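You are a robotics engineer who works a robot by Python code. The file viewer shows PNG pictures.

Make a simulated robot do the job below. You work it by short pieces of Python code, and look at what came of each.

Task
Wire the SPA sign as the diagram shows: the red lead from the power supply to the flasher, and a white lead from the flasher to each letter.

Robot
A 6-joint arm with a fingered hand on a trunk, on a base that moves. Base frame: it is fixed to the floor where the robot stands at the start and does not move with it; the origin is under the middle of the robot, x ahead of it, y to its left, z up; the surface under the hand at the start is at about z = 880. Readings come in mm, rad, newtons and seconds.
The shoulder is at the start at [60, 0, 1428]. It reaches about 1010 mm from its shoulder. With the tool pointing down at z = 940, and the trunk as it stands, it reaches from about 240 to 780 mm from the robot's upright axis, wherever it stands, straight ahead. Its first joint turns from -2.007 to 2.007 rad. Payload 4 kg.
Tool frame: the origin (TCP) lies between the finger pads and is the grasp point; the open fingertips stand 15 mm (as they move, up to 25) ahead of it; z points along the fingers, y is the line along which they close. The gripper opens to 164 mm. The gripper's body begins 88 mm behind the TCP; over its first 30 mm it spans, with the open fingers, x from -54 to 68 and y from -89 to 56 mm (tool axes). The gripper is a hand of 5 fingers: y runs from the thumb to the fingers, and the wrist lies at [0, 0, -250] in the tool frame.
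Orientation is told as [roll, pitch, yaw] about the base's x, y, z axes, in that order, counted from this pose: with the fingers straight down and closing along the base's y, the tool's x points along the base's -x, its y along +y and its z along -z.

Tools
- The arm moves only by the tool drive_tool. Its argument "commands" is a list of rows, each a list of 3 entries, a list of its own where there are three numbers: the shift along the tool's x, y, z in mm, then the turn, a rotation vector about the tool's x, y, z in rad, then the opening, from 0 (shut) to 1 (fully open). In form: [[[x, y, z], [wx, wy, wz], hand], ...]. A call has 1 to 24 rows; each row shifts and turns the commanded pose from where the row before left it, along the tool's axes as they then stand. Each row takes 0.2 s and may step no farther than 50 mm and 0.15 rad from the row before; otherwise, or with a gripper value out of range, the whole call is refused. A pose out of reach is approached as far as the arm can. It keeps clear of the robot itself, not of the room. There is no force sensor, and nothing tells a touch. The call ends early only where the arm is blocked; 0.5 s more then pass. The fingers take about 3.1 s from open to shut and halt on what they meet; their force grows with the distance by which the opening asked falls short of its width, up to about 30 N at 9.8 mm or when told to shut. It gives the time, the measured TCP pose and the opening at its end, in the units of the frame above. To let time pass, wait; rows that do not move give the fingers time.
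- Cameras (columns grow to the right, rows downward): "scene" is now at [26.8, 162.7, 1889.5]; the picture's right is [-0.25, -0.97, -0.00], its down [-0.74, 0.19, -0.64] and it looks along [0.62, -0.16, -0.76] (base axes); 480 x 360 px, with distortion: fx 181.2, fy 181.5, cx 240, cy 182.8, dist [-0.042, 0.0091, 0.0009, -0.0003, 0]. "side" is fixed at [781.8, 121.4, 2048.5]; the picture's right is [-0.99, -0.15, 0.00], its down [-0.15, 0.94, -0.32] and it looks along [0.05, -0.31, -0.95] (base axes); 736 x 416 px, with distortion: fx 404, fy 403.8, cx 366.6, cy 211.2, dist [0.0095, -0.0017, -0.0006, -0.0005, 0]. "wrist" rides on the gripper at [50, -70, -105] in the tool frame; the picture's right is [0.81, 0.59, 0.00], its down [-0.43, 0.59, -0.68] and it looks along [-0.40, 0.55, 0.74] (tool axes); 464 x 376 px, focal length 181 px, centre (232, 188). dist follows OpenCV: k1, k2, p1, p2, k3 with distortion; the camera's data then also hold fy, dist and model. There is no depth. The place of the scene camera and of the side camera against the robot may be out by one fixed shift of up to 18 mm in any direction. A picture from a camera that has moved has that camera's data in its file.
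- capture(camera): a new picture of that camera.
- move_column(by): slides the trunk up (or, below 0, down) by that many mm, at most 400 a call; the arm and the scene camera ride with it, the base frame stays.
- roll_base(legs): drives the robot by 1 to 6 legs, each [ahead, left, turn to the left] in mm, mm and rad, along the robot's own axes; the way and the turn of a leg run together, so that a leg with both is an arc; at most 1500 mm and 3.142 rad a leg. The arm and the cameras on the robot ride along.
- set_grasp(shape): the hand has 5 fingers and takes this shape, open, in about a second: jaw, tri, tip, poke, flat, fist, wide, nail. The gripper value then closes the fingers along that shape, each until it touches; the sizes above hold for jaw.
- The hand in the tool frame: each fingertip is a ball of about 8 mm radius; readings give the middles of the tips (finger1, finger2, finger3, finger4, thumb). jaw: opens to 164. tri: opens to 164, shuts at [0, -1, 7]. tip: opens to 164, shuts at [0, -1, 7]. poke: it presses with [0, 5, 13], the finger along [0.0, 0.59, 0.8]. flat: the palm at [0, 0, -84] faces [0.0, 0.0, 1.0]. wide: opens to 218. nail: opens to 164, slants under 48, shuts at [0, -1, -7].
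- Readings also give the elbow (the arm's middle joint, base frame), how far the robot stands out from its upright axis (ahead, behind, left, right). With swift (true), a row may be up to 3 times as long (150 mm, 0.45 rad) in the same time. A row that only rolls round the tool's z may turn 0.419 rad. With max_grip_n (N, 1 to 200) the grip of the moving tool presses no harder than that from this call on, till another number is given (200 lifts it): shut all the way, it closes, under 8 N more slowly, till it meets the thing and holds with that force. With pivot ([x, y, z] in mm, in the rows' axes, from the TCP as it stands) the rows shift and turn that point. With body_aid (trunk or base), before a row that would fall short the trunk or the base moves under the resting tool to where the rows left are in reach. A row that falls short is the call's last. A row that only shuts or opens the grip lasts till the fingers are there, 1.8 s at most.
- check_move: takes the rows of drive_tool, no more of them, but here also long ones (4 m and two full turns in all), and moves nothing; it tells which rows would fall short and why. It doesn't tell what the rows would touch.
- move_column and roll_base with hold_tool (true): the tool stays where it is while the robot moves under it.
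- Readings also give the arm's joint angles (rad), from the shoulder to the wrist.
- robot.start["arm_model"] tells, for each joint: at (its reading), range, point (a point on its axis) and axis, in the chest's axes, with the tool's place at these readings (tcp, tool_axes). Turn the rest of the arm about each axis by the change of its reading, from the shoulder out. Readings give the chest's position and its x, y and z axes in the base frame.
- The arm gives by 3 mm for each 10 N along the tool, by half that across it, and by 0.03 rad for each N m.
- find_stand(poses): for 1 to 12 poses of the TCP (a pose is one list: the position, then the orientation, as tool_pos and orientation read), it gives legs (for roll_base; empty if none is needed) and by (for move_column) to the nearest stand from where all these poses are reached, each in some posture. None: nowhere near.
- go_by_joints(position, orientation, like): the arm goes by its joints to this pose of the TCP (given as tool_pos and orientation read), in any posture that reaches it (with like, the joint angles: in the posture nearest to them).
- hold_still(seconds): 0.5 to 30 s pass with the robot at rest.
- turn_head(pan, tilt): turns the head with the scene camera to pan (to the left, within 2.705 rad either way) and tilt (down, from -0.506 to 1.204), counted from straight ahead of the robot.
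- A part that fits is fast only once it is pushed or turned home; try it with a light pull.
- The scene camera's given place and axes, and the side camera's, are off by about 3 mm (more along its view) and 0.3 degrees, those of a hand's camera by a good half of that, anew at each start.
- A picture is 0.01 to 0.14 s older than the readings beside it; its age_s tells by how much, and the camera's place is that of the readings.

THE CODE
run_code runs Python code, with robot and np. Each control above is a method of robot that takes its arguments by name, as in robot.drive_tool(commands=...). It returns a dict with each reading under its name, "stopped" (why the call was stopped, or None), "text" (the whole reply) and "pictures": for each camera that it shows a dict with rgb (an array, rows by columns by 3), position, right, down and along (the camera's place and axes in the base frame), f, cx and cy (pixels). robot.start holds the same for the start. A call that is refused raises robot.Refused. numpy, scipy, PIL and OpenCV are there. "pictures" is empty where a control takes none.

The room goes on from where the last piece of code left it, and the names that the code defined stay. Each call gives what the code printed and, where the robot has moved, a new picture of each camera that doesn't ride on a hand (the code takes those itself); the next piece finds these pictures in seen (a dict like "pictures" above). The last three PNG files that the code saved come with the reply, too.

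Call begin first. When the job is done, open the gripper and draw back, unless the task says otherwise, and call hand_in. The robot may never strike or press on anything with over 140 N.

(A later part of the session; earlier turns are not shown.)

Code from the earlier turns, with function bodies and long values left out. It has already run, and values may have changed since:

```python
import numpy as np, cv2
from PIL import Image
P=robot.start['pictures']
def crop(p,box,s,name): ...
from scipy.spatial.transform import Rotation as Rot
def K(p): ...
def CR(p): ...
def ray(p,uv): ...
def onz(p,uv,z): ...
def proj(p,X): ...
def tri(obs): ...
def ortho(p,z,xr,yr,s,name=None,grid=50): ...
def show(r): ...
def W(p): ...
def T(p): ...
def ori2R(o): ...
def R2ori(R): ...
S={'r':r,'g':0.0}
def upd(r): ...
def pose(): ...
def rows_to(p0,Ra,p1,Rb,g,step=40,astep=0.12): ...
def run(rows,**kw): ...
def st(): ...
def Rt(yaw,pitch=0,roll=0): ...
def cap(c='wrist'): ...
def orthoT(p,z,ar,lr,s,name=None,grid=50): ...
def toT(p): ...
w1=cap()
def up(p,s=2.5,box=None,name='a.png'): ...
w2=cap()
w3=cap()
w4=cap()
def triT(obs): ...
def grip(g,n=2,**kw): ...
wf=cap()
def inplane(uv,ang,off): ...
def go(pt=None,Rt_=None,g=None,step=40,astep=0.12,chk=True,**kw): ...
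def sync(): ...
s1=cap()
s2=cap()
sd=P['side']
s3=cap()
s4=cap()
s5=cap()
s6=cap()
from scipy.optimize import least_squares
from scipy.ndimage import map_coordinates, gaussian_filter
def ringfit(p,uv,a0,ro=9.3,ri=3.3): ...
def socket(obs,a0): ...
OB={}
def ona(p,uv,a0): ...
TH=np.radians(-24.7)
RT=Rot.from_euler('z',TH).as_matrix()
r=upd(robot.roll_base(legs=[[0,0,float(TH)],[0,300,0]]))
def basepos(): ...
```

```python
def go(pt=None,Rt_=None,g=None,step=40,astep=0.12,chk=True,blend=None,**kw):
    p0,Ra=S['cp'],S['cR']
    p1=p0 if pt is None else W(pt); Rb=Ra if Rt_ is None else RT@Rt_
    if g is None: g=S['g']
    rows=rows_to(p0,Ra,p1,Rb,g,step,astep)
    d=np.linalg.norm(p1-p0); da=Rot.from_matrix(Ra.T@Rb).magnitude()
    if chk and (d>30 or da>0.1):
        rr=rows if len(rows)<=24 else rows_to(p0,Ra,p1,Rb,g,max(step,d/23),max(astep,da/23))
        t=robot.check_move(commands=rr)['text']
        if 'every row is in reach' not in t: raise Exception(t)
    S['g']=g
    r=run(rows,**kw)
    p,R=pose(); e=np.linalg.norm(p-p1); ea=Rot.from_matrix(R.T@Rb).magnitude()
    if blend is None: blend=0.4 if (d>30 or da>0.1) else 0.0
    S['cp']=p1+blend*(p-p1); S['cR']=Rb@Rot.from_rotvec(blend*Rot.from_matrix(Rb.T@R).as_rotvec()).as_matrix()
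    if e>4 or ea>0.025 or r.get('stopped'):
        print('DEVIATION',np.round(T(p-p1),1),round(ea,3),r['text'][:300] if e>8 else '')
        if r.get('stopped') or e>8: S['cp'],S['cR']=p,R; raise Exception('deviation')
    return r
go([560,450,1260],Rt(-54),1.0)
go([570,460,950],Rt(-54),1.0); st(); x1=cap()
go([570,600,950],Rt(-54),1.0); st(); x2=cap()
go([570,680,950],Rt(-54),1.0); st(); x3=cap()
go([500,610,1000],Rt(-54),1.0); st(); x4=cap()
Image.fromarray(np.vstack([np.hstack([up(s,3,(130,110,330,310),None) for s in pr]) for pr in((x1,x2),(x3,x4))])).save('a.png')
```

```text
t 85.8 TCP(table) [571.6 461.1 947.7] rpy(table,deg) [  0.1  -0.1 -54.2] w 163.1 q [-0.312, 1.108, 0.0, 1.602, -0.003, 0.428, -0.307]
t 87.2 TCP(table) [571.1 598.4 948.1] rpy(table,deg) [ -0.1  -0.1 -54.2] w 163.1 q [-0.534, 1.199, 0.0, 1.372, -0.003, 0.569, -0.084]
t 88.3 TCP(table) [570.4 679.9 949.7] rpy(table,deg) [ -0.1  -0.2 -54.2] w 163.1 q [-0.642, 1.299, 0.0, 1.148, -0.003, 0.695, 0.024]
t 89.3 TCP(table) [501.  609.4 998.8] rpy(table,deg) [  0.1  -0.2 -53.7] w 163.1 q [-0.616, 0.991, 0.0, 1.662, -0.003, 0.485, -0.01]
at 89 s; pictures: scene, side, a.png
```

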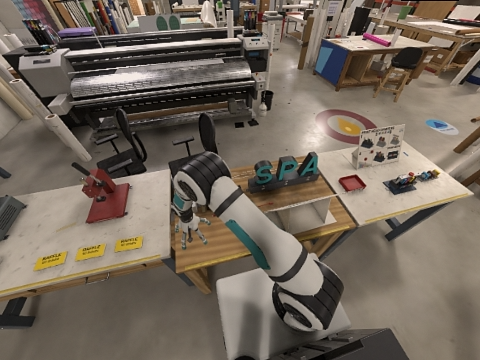

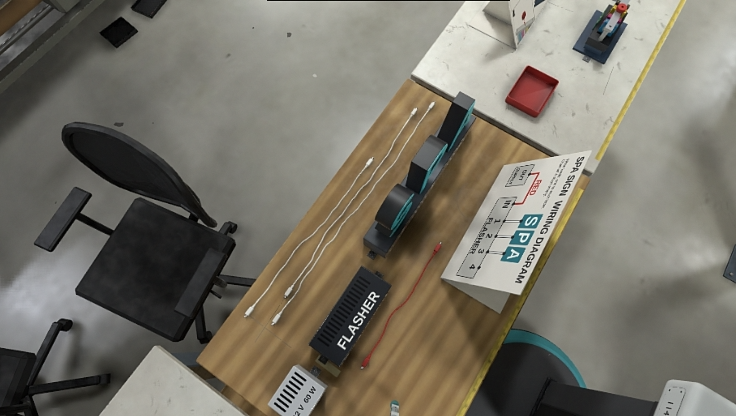

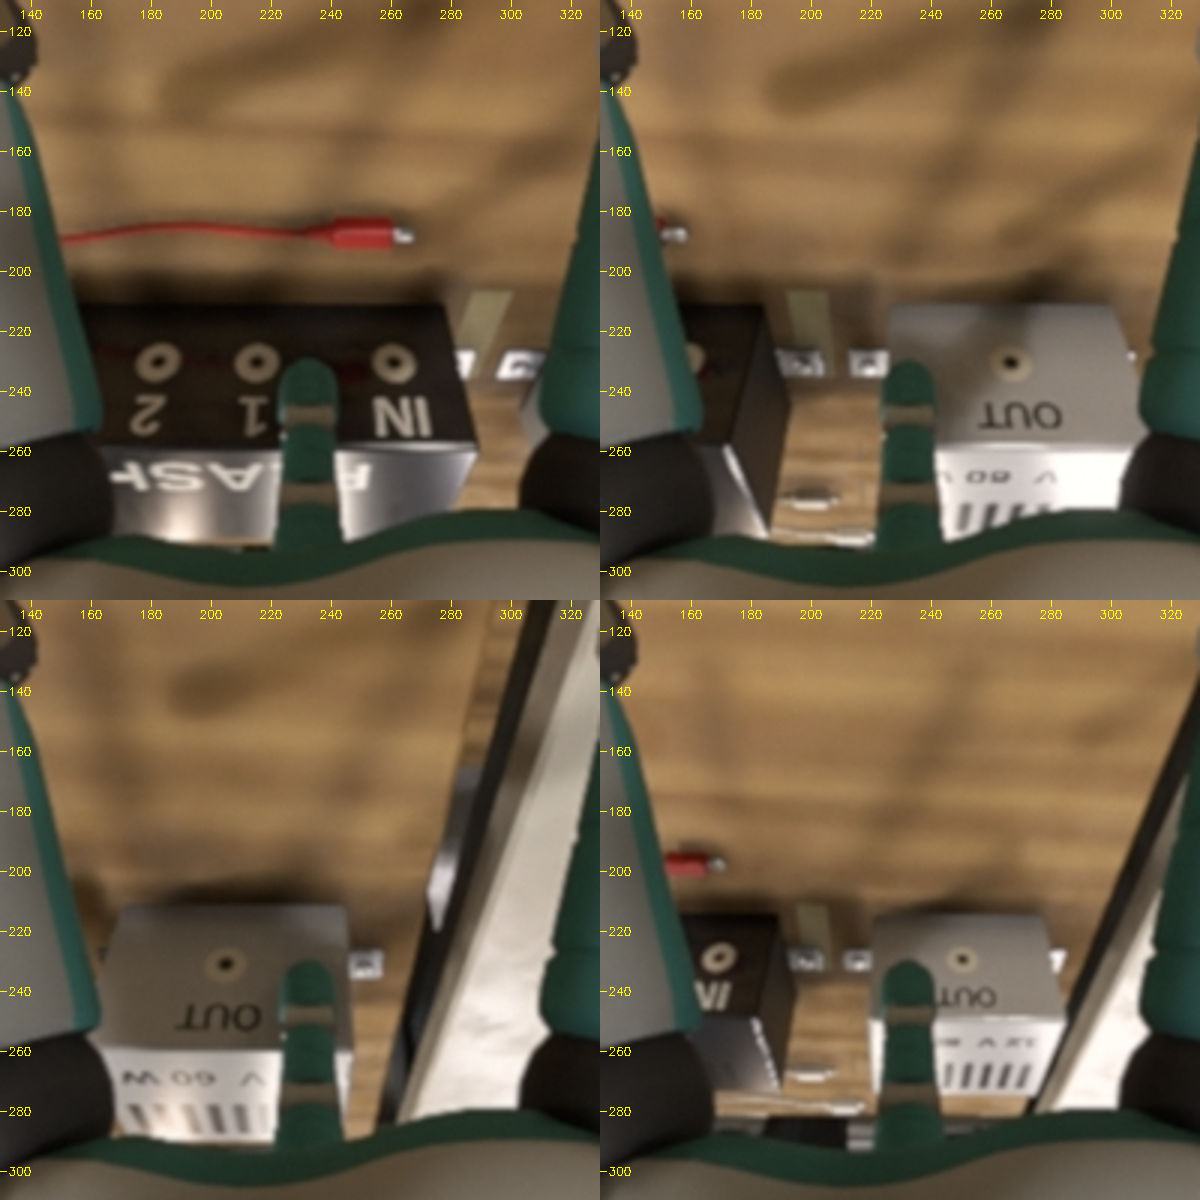

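```python
def darkspot(p,uv,n=3):
    g=p['rgb'].astype(float).mean(2); u0,v0=int(round(uv[0])),int(round(uv[1]))
    U,V=np.meshgrid(np.arange(u0-n,u0+n+1),np.arange(v0-n,v0+n+1)); z=g[V,U]
    f=lambda x:(x[2]-x[3]*np.exp(-((U-x[0])**2+(V-x[1])**2)/(2*x[4]**2))-z).ravel()
    return least_squares(f,[uv[0],uv[1],z.max(),z.max()-z.min(),1.8]).x[:2]
OB['OUT']=[(p,darkspot(p,uv)) for p,uv in((x2,(266,230)),(x3,(204.5,230.5)),(x4,(250,229)))]
print('OUT',triT(OB['OUT']))
o=socket([(x1,(260.5,230)),(x4,(168.5,228.5))],686)
o1=socket([(x1,(215,230))]*1+[(w2,(204.7,230.3)),(w3,(287.1,231.0)),(w1,(235.9,186.7))],686)
print('supply top',ona(x2,(270,258),686),'flasher top',ona(x1,(260,258),686))
print('right plug',triT([(s5,(306.5,103.5)),(s6,(238.7,103.8))]), T(onz(s6,(238.7,103.8),886)),T(onz(s6,(257.5,103.8),886)))
```

```text
OUT (array([688.3, 643.3, 915.3]), [[0.1, -0.4], [0.0, 0.1], [-0.1, 0.2]])
    [261.1 230.8] [686.  497.9 918.2] [9.5 3.3]
    [169.1 228.8] [686.  498.9 916.5] [9.6 3.2]
(array([688. , 498.3, 916. ]), [[-0.0, -0.5], [-0.0, 0.4]])
    [215.1 230.4] [686.  438.  917.5] [9.7 3.3]
    [205.1 230.8] [686.  438.2 916.9] [9.6 3.3]
    [287.2 231.4] [686.  438.  916.9] [9.7 3.1]
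    [235.8 186.8] [686.  438.2 917.2] [10.2  3. ]
(array([686.2, 438.1, 917. ]), [[0.1, -0.2], [-0.1, 0.1], [0.0, 0.1], [-0.1, 0.0]])
supply top [686.  641.7 955.6] flasher top [686.  492.3 954.9]
right plug (array([632.9,  88.8, 891.7]), [[0.1, -0.6], [-0.0, 0.6]]) [633.95657049  88.95909318 886.        ] [633.61749751 114.46385208 886.        ]
at 89 s; pictures: none, as the robot has not moved
```

```python
def cap(c='wrist'):
    r=robot.capture(camera=c); p=r['pictures'][c]
    if 'tool_pos' in r: S['r']=r
    p['tp']=np.array(S['r']['tool_pos']); p['tR']=ori2R(S['r']['orientation']); p['tips']=np.array(S['r'].get('fingertips',np.zeros((5,3))))
    return p
r=robot.capture(camera='wrist'); print(r['text'])
def camtool(p): return np.round(p['tR'].T@(p['position']-p['tp']),2), np.round(p['tR'].T@CR(p),4)[:,2]
print(camtool(cap()))
go([560,450,1200],Rt(-54),1.0); print(camtool(cap()))
upd(robot.set_grasp(shape='tri')); grip(32/164,2); print(camtool(cap()))
go([640,250,1200],Rt(-160)); print(camtool(cap()))
go([634,101.5,1200],Rt(-270)); print(camtool(cap()))
go([634,101.5,930],Rt(-270)); st(); y1=cap(); print(camtool(y1)); up(y1,5,(130,90,330,270),'a.png')
```

```text
taken
(array([  50.59,  -70.01, -104.39]), array([-0.3961,  0.548 ,  0.7368]))
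(array([  49.97,  -70.9 , -104.64]), array([-0.3965,  0.5495,  0.7353]))
(array([  49.98,  -70.9 , -104.54]), array([-0.3965,  0.5496,  0.7352]))
(array([  49.72,  -69.34, -103.85]), array([-0.3982,  0.5488,  0.735 ]))
(array([  50.07,  -68.98, -104.22]), array([-0.3982,  0.5471,  0.7362]))
t 106.7 TCP(table) [635.9  98.6 931.2] rpy(table,deg) [-0.1  0.2 90.1] w 32.3 q [0.326, 1.269, 0.0, 1.279, -0.007, 0.588, 2.822]
(array([  50.9 ,  -69.36, -105.13]), array([-0.3995,  0.5475,  0.7353]))
at 107 s; pictures: scene, side, a.png
```

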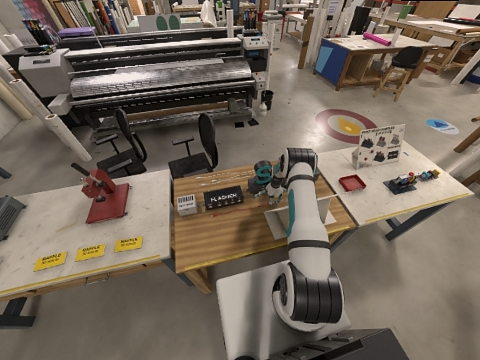

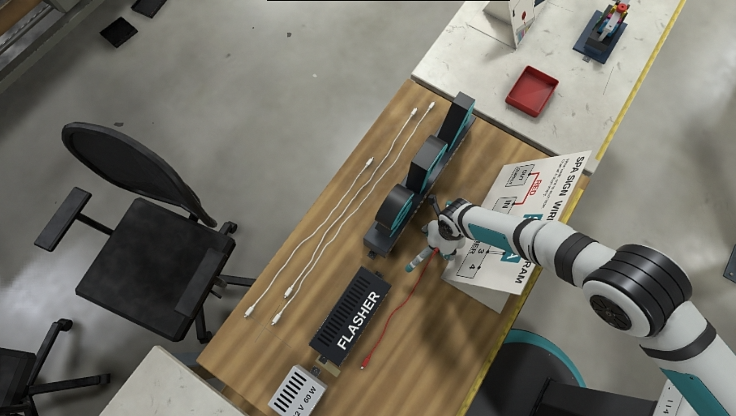

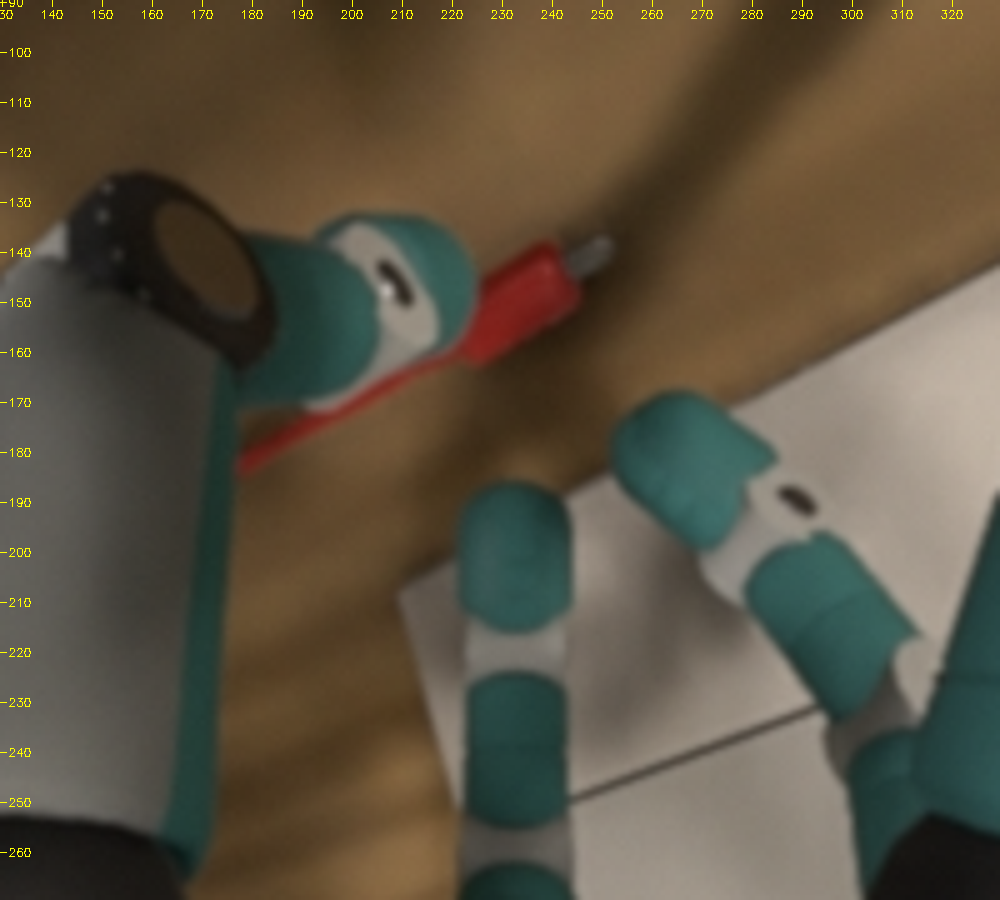

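```python
CT=np.array([50.3,-70.0,-104.6])
al=np.array([-0.3976,0.5482,0.7358]); al/=np.linalg.norm(al); ri=np.array([0.8090,0.5878,0]); ri-=al*(al@ri); ri/=np.linalg.norm(ri)
CRT=np.array([ri,np.cross(al,ri),al]).T
def toolfromcam(p):
    U,_,Vt=np.linalg.svd(CR(p)); R=U@Vt@CRT.T
    return np.array(p['position'])-R@CT,R
def tipsT(p=None):
    r=S['r']; pp,R=pose(); return T(pp+np.array(r['fingertips'])@R.T)
print(T(onz(y1,(242.3,143.3),886)),T(onz(y1,(250.5,138.3),886)),T(onz(y1,(180,181),882.5)), T(toolfromcam(y1)[0]), T(S['cp']))
for z in (910,902,899,897,896,895,894,893):
    go([634,101.5,z],Rt(-270)); c=cap(); tp=toolfromcam(c)[0]
    print(z,np.round(T(c['tp']),1),np.round(T(tp),1),np.array(S['r']['fingertips'])[[1,2,4]].tolist())
up(c,5,(130,90,330,270),'a.png')
```

```text
[632.94994984  88.59443016 886.        ] [632.7436599   79.83714835 886.        ] [633.50132284 171.52812343 882.5       ] [635.30914416  98.29282141 931.79582342] [634.74484111 100.35185677 930.48      ]
910 [634.9 100.8 909.6] [635.4 101.2 908.4] [[13.9, 18.8, 5.9], [-14.0, 19.7, 5.4], [0.8, -24.0, 6.8]]
902 [633.8 102.5 902.4] [634.  101.7 902. ] [[13.9, 18.8, 5.9], [-14.0, 19.7, 5.4], [0.8, -24.0, 6.8]]
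899 [634.4 101.9 899. ] [633.4 101.6 898.1] [[13.9, 18.8, 5.9], [-14.0, 19.7, 5.4], [0.8, -24.0, 6.8]]
897 [634.5 101.2 896.6] [633.9 103.6 896.8] [[13.9, 18.8, 5.9], [-14.0, 19.7, 5.4], [0.8, -24.0, 6.8]]
896 [633.9 102.5 895.2] [633.8 102.9 896.2] [[13.9, 18.8, 5.9], [-14.0, 19.7, 5.4], [0.8, -24.0, 6.8]]
895 [634.1 102.4 895. ] [633.8 101.5 896.1] [[13.9, 18.8, 5.9], [-14.0, 19.7, 5.4], [0.8, -24.0, 6.8]]
894 [634.1 101.6 894.8] [633.8 101.6 895.6] [[13.9, 18.8, 5.9], [-14.5, 19.2, 5.3], [0.3, -24.1, 6.0]]
893 [634.  101.5 895.1] [633.8 101.5 895.9] [[13.9, 18.8, 5.9], [-14.5, 19.2, 5.3], [0.3, -24.1, 6.0]]
at 111 s; pictures: scene, side, a.png
```

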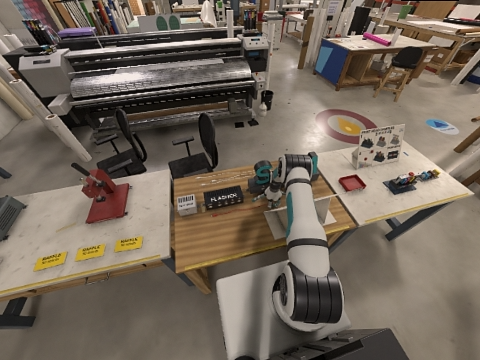

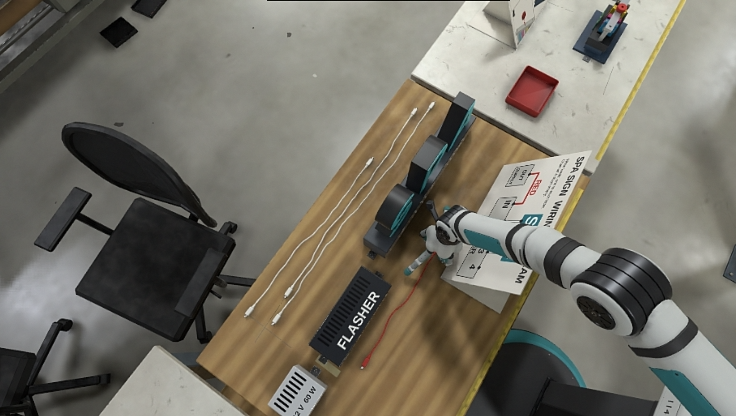

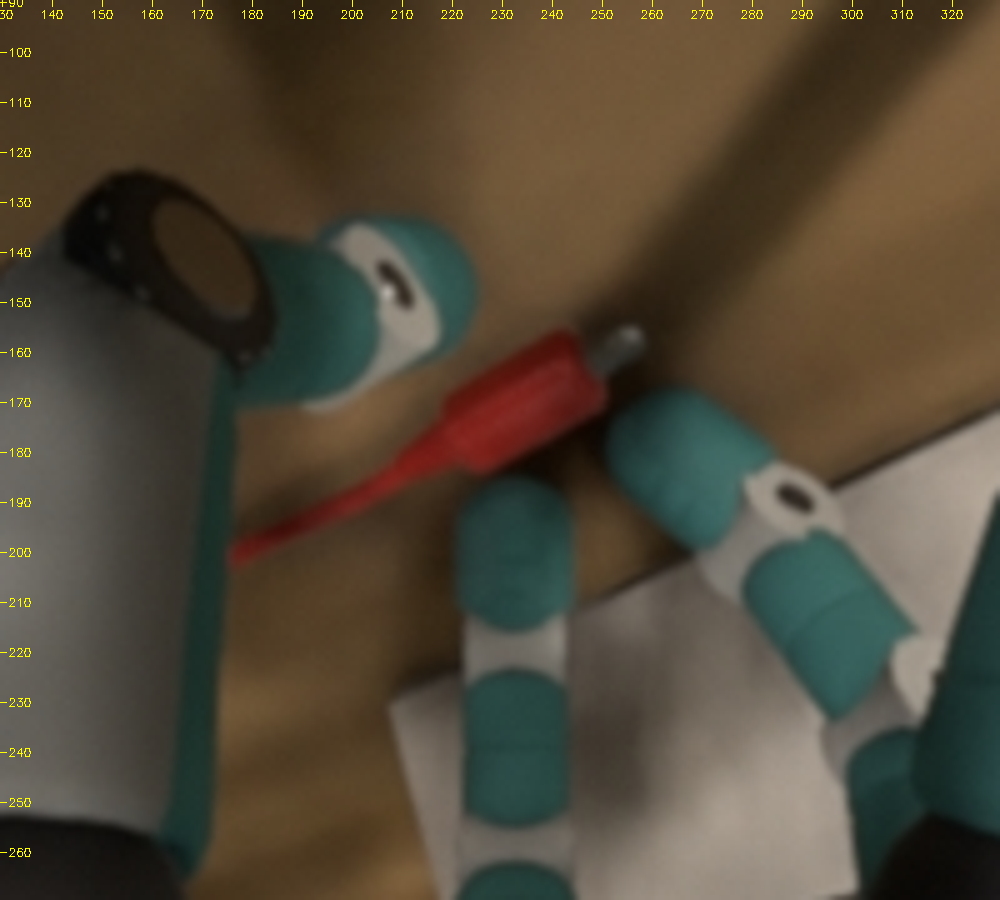

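```python
go([633.3,101.5,896.2],Rt(-270))
r=grip(0.0,2,max_grip_n=10); print(r['gripper_width'],r['fingertips']); c1=cap()
go([633.3,101.5,930],Rt(-270),step=10); r=S['r']; print(r['gripper_width'],r['fingertips']); c2=cap()
Image.fromarray(np.hstack([up(c,6,(180,120,290,230),None) for c in (c1,c2)])).save('a.png')
```

```text
8.6 [[110.7, -35.2, -9.1], [7.9, 10.7, 8.0], [-7.8, 12.2, 6.8], [-113.8, -36.6, -11.0], [-0.3, -14.0, 7.3]]
9.4 [[95.2, -31.3, 2.0], [7.1, 10.3, 6.6], [-8.5, 9.7, 5.7], [-92.6, -29.9, 4.7], [-0.2, -13.0, 6.8]]
at 114 s; pictures: scene, side, a.png
```

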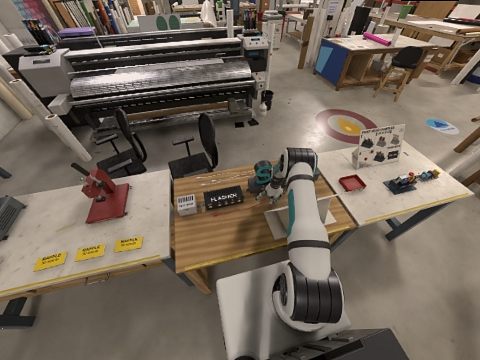

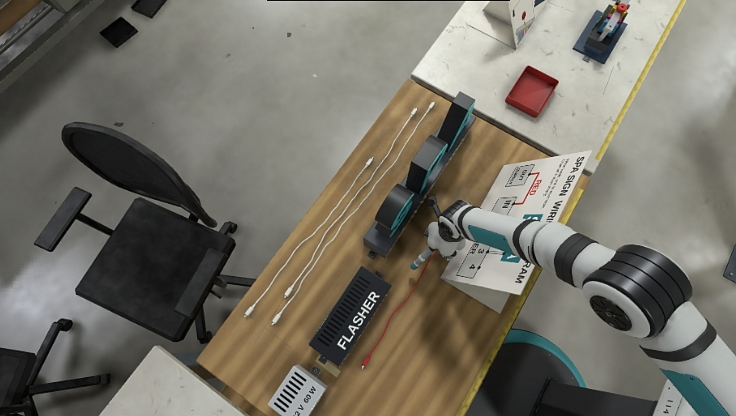

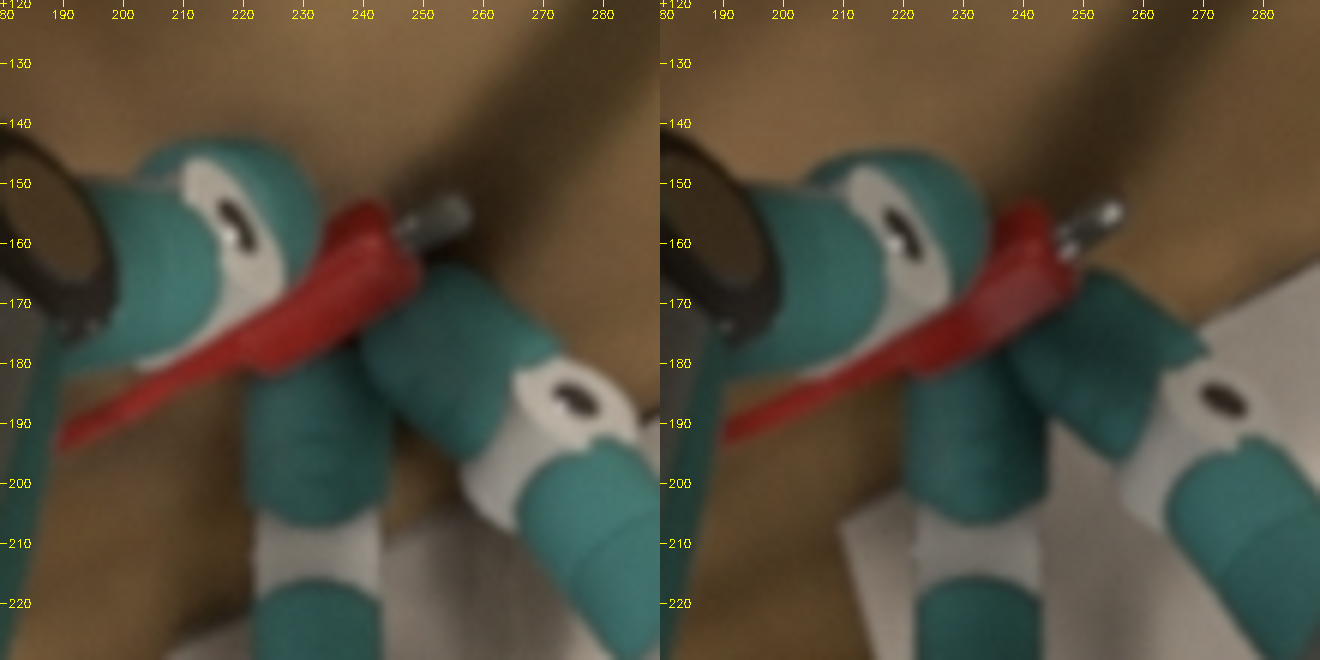

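```python
for i in range(4):
    r=upd(robot.hold_still(seconds=1)); print(r['clock'],r['gripper_width'],r['fingertips'])
c=cap(); up(c,2.2,None,'a.png')
```

```text
114.8 10.2 [[89.9, -28.5, 4.5], [7.5, 10.1, 6.2], [-6.9, 10.7, 6.2], [-89.8, -29.5, 4.2], [-0.2, -13.0, 6.8]]
115.8 9.7 [[89.9, -28.5, 4.5], [7.5, 10.1, 6.2], [-6.9, 10.7, 6.2], [-89.8, -29.5, 4.2], [-0.2, -13.0, 6.8]]
116.8 9.7 [[89.9, -28.5, 4.5], [7.5, 10.1, 6.2], [-6.9, 10.7, 6.2], [-89.8, -29.5, 4.2], [-0.2, -13.0, 6.8]]
117.8 9.7 [[89.9, -28.5, 4.5], [7.5, 10.1, 6.2], [-6.9, 10.7, 6.2], [-89.8, -29.5, 4.2], [-0.2, -13.0, 6.8]]
at 118 s; pictures: scene, side, a.png
```

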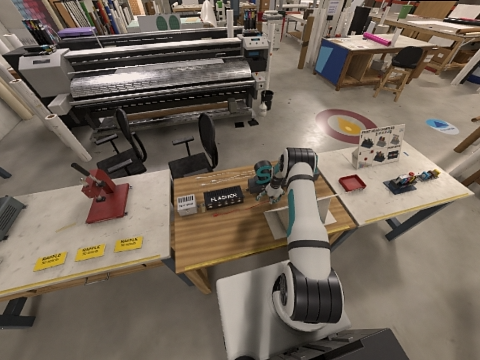

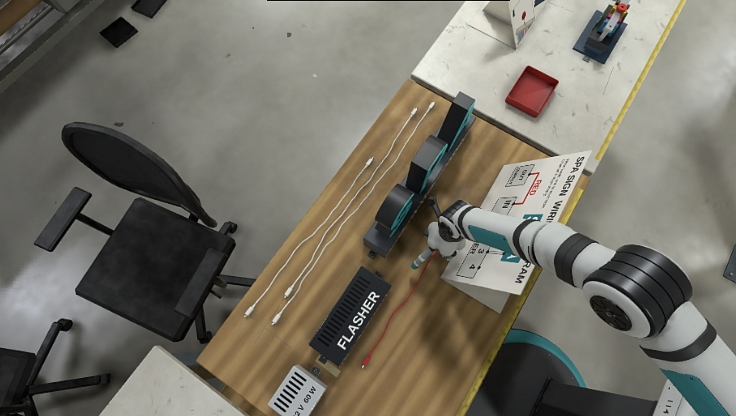

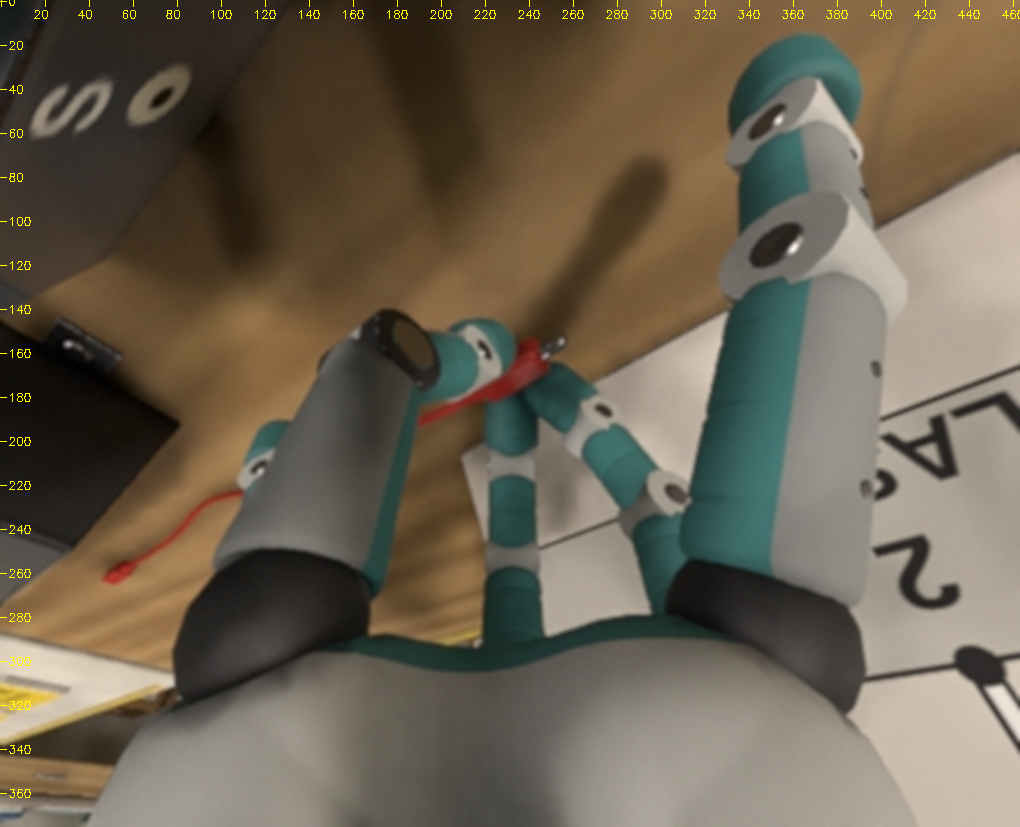

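```python
go([640,130,1000],Rt(-270),step=25)
go([600,330,1150],Rt(-270),step=25)
go([530,420,1300],Rt(-270),step=20); st()
upd(robot.hold_still(seconds=1.5))
upd(robot.turn_head(pan=0.2,tilt=0.9))
c=cap(); sc=cap('scene'); sd2=cap('side')
up(c,2.2,None,'a.png'); up(sc,4,(140,100,340,300),'b.png'); up(sd2,4,(280,220,520,416),'c.png')
```

```text
Traceback (most recent call last):
  File "code20", line 3, in <module>
    go([600,330,1150],Rt(-270),step=25)
    ~~^^^^^^^^^^^^^^^^^^^^^^^^^^^^^^^^^
  File "code14", line 11, in go
    if 'every row is in reach' not in t: raise Exception(t)
                                         ^^^^^^^^^^^^^^^^^^
Exception: would fall short: row 8, 11 (row 8: joint 6 at its end (1 is at the shoulder); short by 24.0 mm and 0.035 rad; no clear posture reaches the last pose from here; it does with the base 0.0 mm ahead and 100.0 to the left; it does with the tool turned by [-0.105, -0.244, 0.0] rad about the base axes; with body_aid the robot looks for a place from which the rows are in reach)
fingertips at the last pose, as now bent (base frame): [[672.0, -44.0, 1144.0], [671.0, 48.0, 1143.0], [677.0, 61.0, 1143.0], [747.0, 119.0, 1144.0], [695.0, 45.0, 1142.0]]
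at 119 s; pictures: scene, side
```

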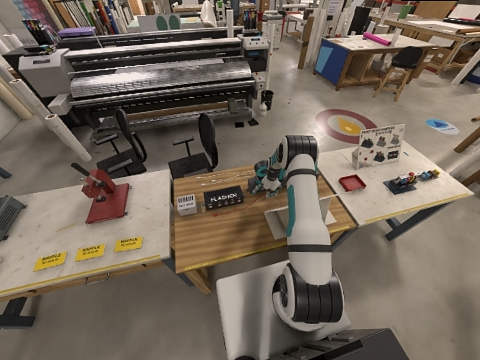

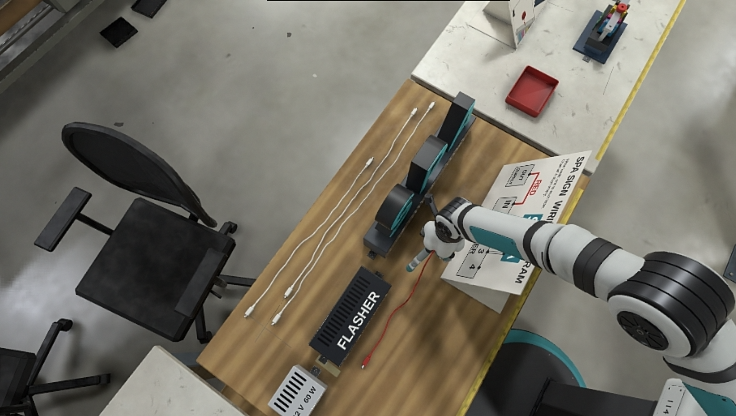

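```python
go([600,330,1150],Rt(-230),step=25)
go([530,420,1300],Rt(-180),step=20); st()
upd(robot.hold_still(seconds=1.5))
upd(robot.turn_head(pan=0.2,tilt=0.9))
c=cap(); sc=cap('scene'); sd2=cap('side')
up(c,2.2,None,'a.png'); up(sc,4,(140,100,340,300),'b.png'); up(sd2,4,(280,220,520,416),'c.png')
```

```text
t 125.7 TCP(table) [ 531.4  419.9 1300.3] rpy(table,deg) [ -0.2   0.  179.9] w 10.5 q [-0.255, 0.286, 0.0, 1.909, 0.005, 0.944, 1.829]
at 129 s; pictures: scene, side, a.png, b.png, c.png
```

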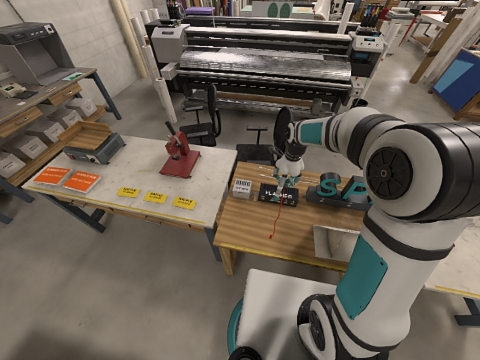

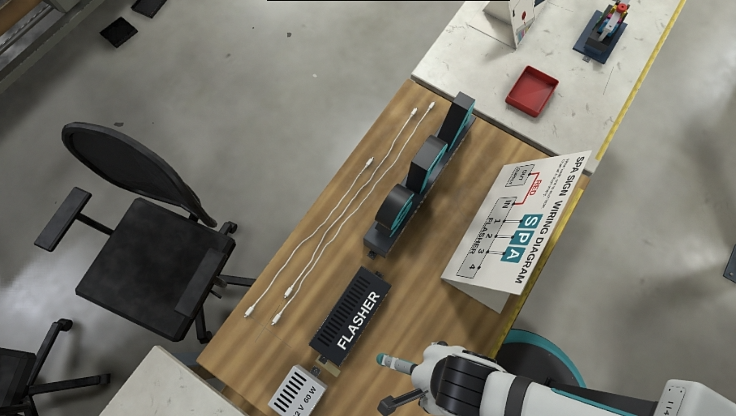

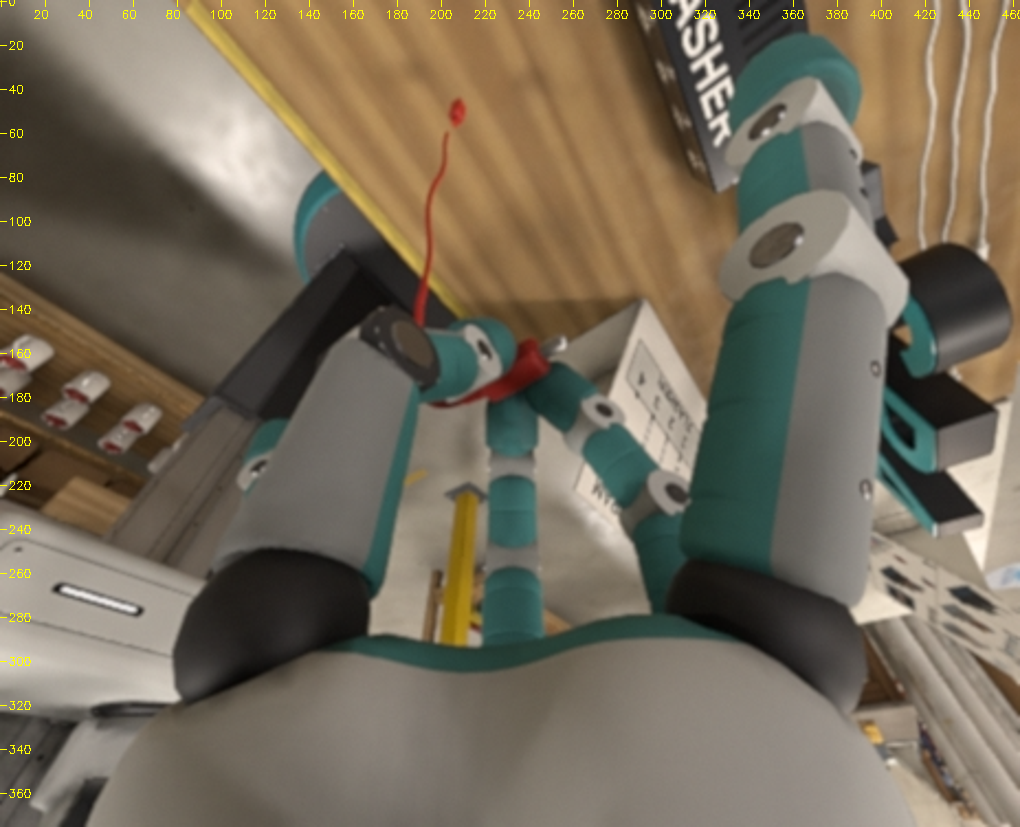

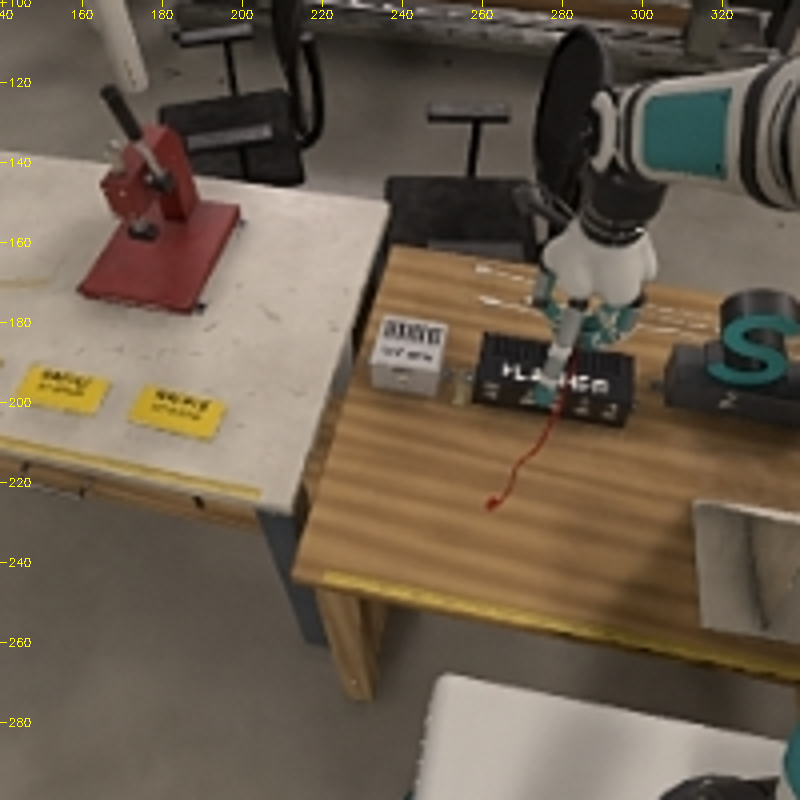

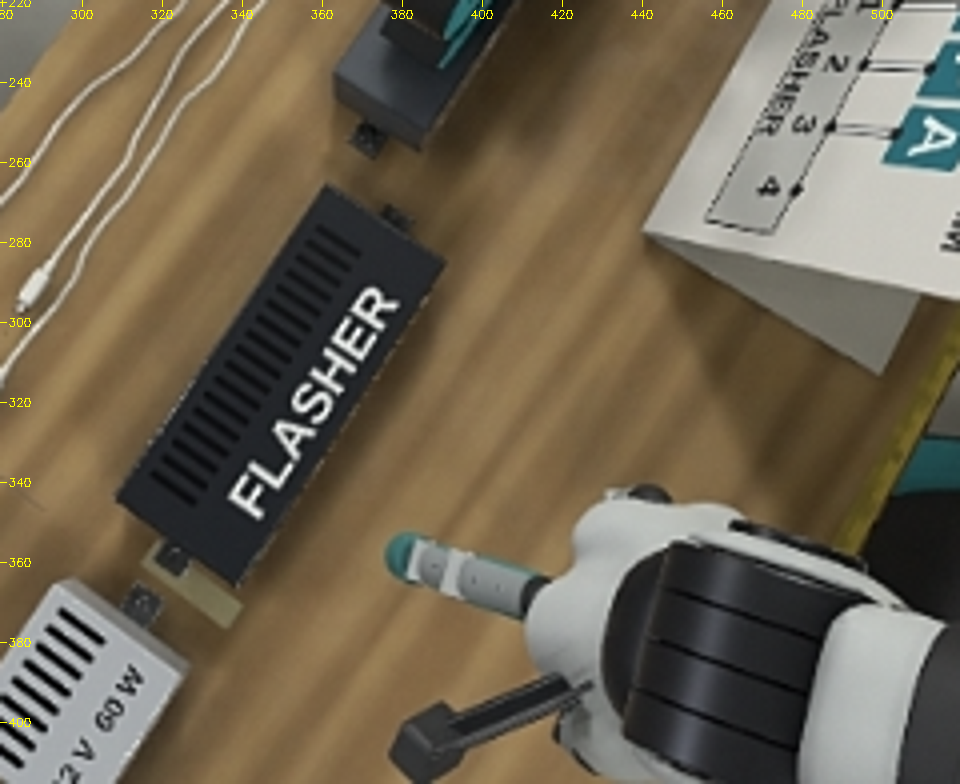

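```python
go([600,350,1290],Rt(-180),step=15)
upd(robot.hold_still(seconds=1.0))
go([590,350,1240],Rt(-180),step=15)
go([510,420,1130],Rt(-180),step=15)
go([520,540,1000],Rt(-180),step=15)
go([590,600,905],Rt(-180),step=15)
go([590,600,896.5],Rt(-180),step=5); st()
r=grip(30/164,3); print(r['gripper_width'],r['fingertips'])
go([590,600,960],Rt(-180),step=15)
c=cap(); up(c,2.2,None,'a.png'); sc=cap('scene'); up(sc,6,(200,160,330,260),'b.png')
```

```text
t 144.6 TCP(table) [590.8 601.4 897.4] rpy(table,deg) [  0.    0.1 180. ] w 9.7 q [-0.518, 1.365, 0.0, 1.183, 0.0, 0.588, 2.091]
30.0 [[95.6, -32.2, 2.7], [14.2, 18.8, 5.9], [-14.4, 19.1, 6.0], [-112.0, -36.1, -9.4], [0.6, -21.7, 5.4]]
DEVIATION [-12.2  -2.   -6.7] 0.052 clock: 148.2
tool_pos: [774.8, 301.9, 953.3]
orientation: [0.015, -0.041, 2.739]
gripper_width: 30.3
shape: tri
fingertips: [[101.9, -37.0, -3.3], [13.5, 19.8, 6.7], [-14.4, 19.1, 6.0], [-112.0, -36.1, -9.4], [0.3, -23.1, 6.2]]
joint angles: [-0.52, 1.227, 0.0, 1.295, 0.016, 0.661, 2.056]
elbow: [52
Traceback (most recent call last):
  File "code22", line 10, in <module>
    go([590,600,960],Rt(-180),step=15)
    ~~^^^^^^^^^^^^^^^^^^^^^^^^^^^^^^^^
  File "code14", line 19, in go
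    if r.get('stopped') or e>8: S['cp'],S['cR']=p,R; raise Exception('deviation')
                                                     ^^^^^^^^^^^^^^^^^^^^^^^^^^^^
Exception: deviation
at 148 s; pictures: scene, side
```

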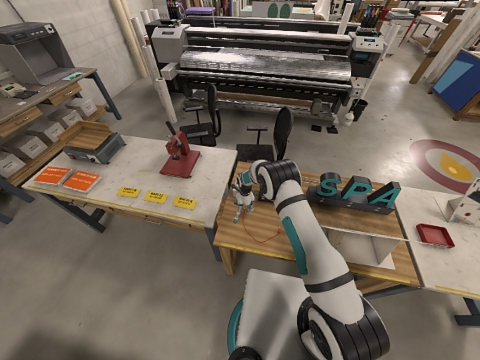

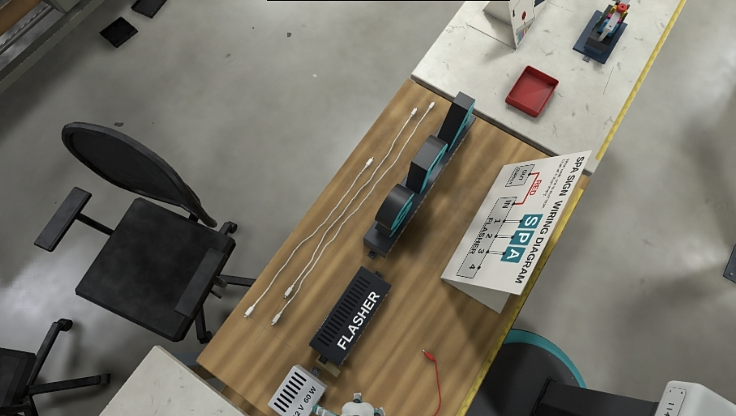

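```python
S['cp']=W([590,600,960]); S['cR']=RT@Rt(-180)
try: go([545,600,965],Rt(-180),step=15)
except Exception as e: print(e)
st(); print(S['r']['fingertips'])
c=cap(); up(c,2.2,None,'a.png'); sc=cap('scene'); up(sc,6,(200,160,330,260),'b.png')
sd2=cap('side'); Image.fromarray(np.hstack([up(s,4,(255,330,375,416),None) for s in (sd,sd2)])).save('c.png')
```

```text
t 149.5 TCP(table) [546.3 599.4 966.3] rpy(table,deg) [  0.    0.1 179.9] w 30.3 q [-0.557, 1.119, 0.0, 1.492, 0.0, 0.524, 2.133]
[[113.0, -37.5, -10.9], [13.5, 19.8, 6.7], [-14.4, 19.1, 6.0], [-112.0, -36.1, -9.4], [0.3, -23.1, 6.2]]
at 149 s; pictures: scene, side, a.png, b.png, c.png
```

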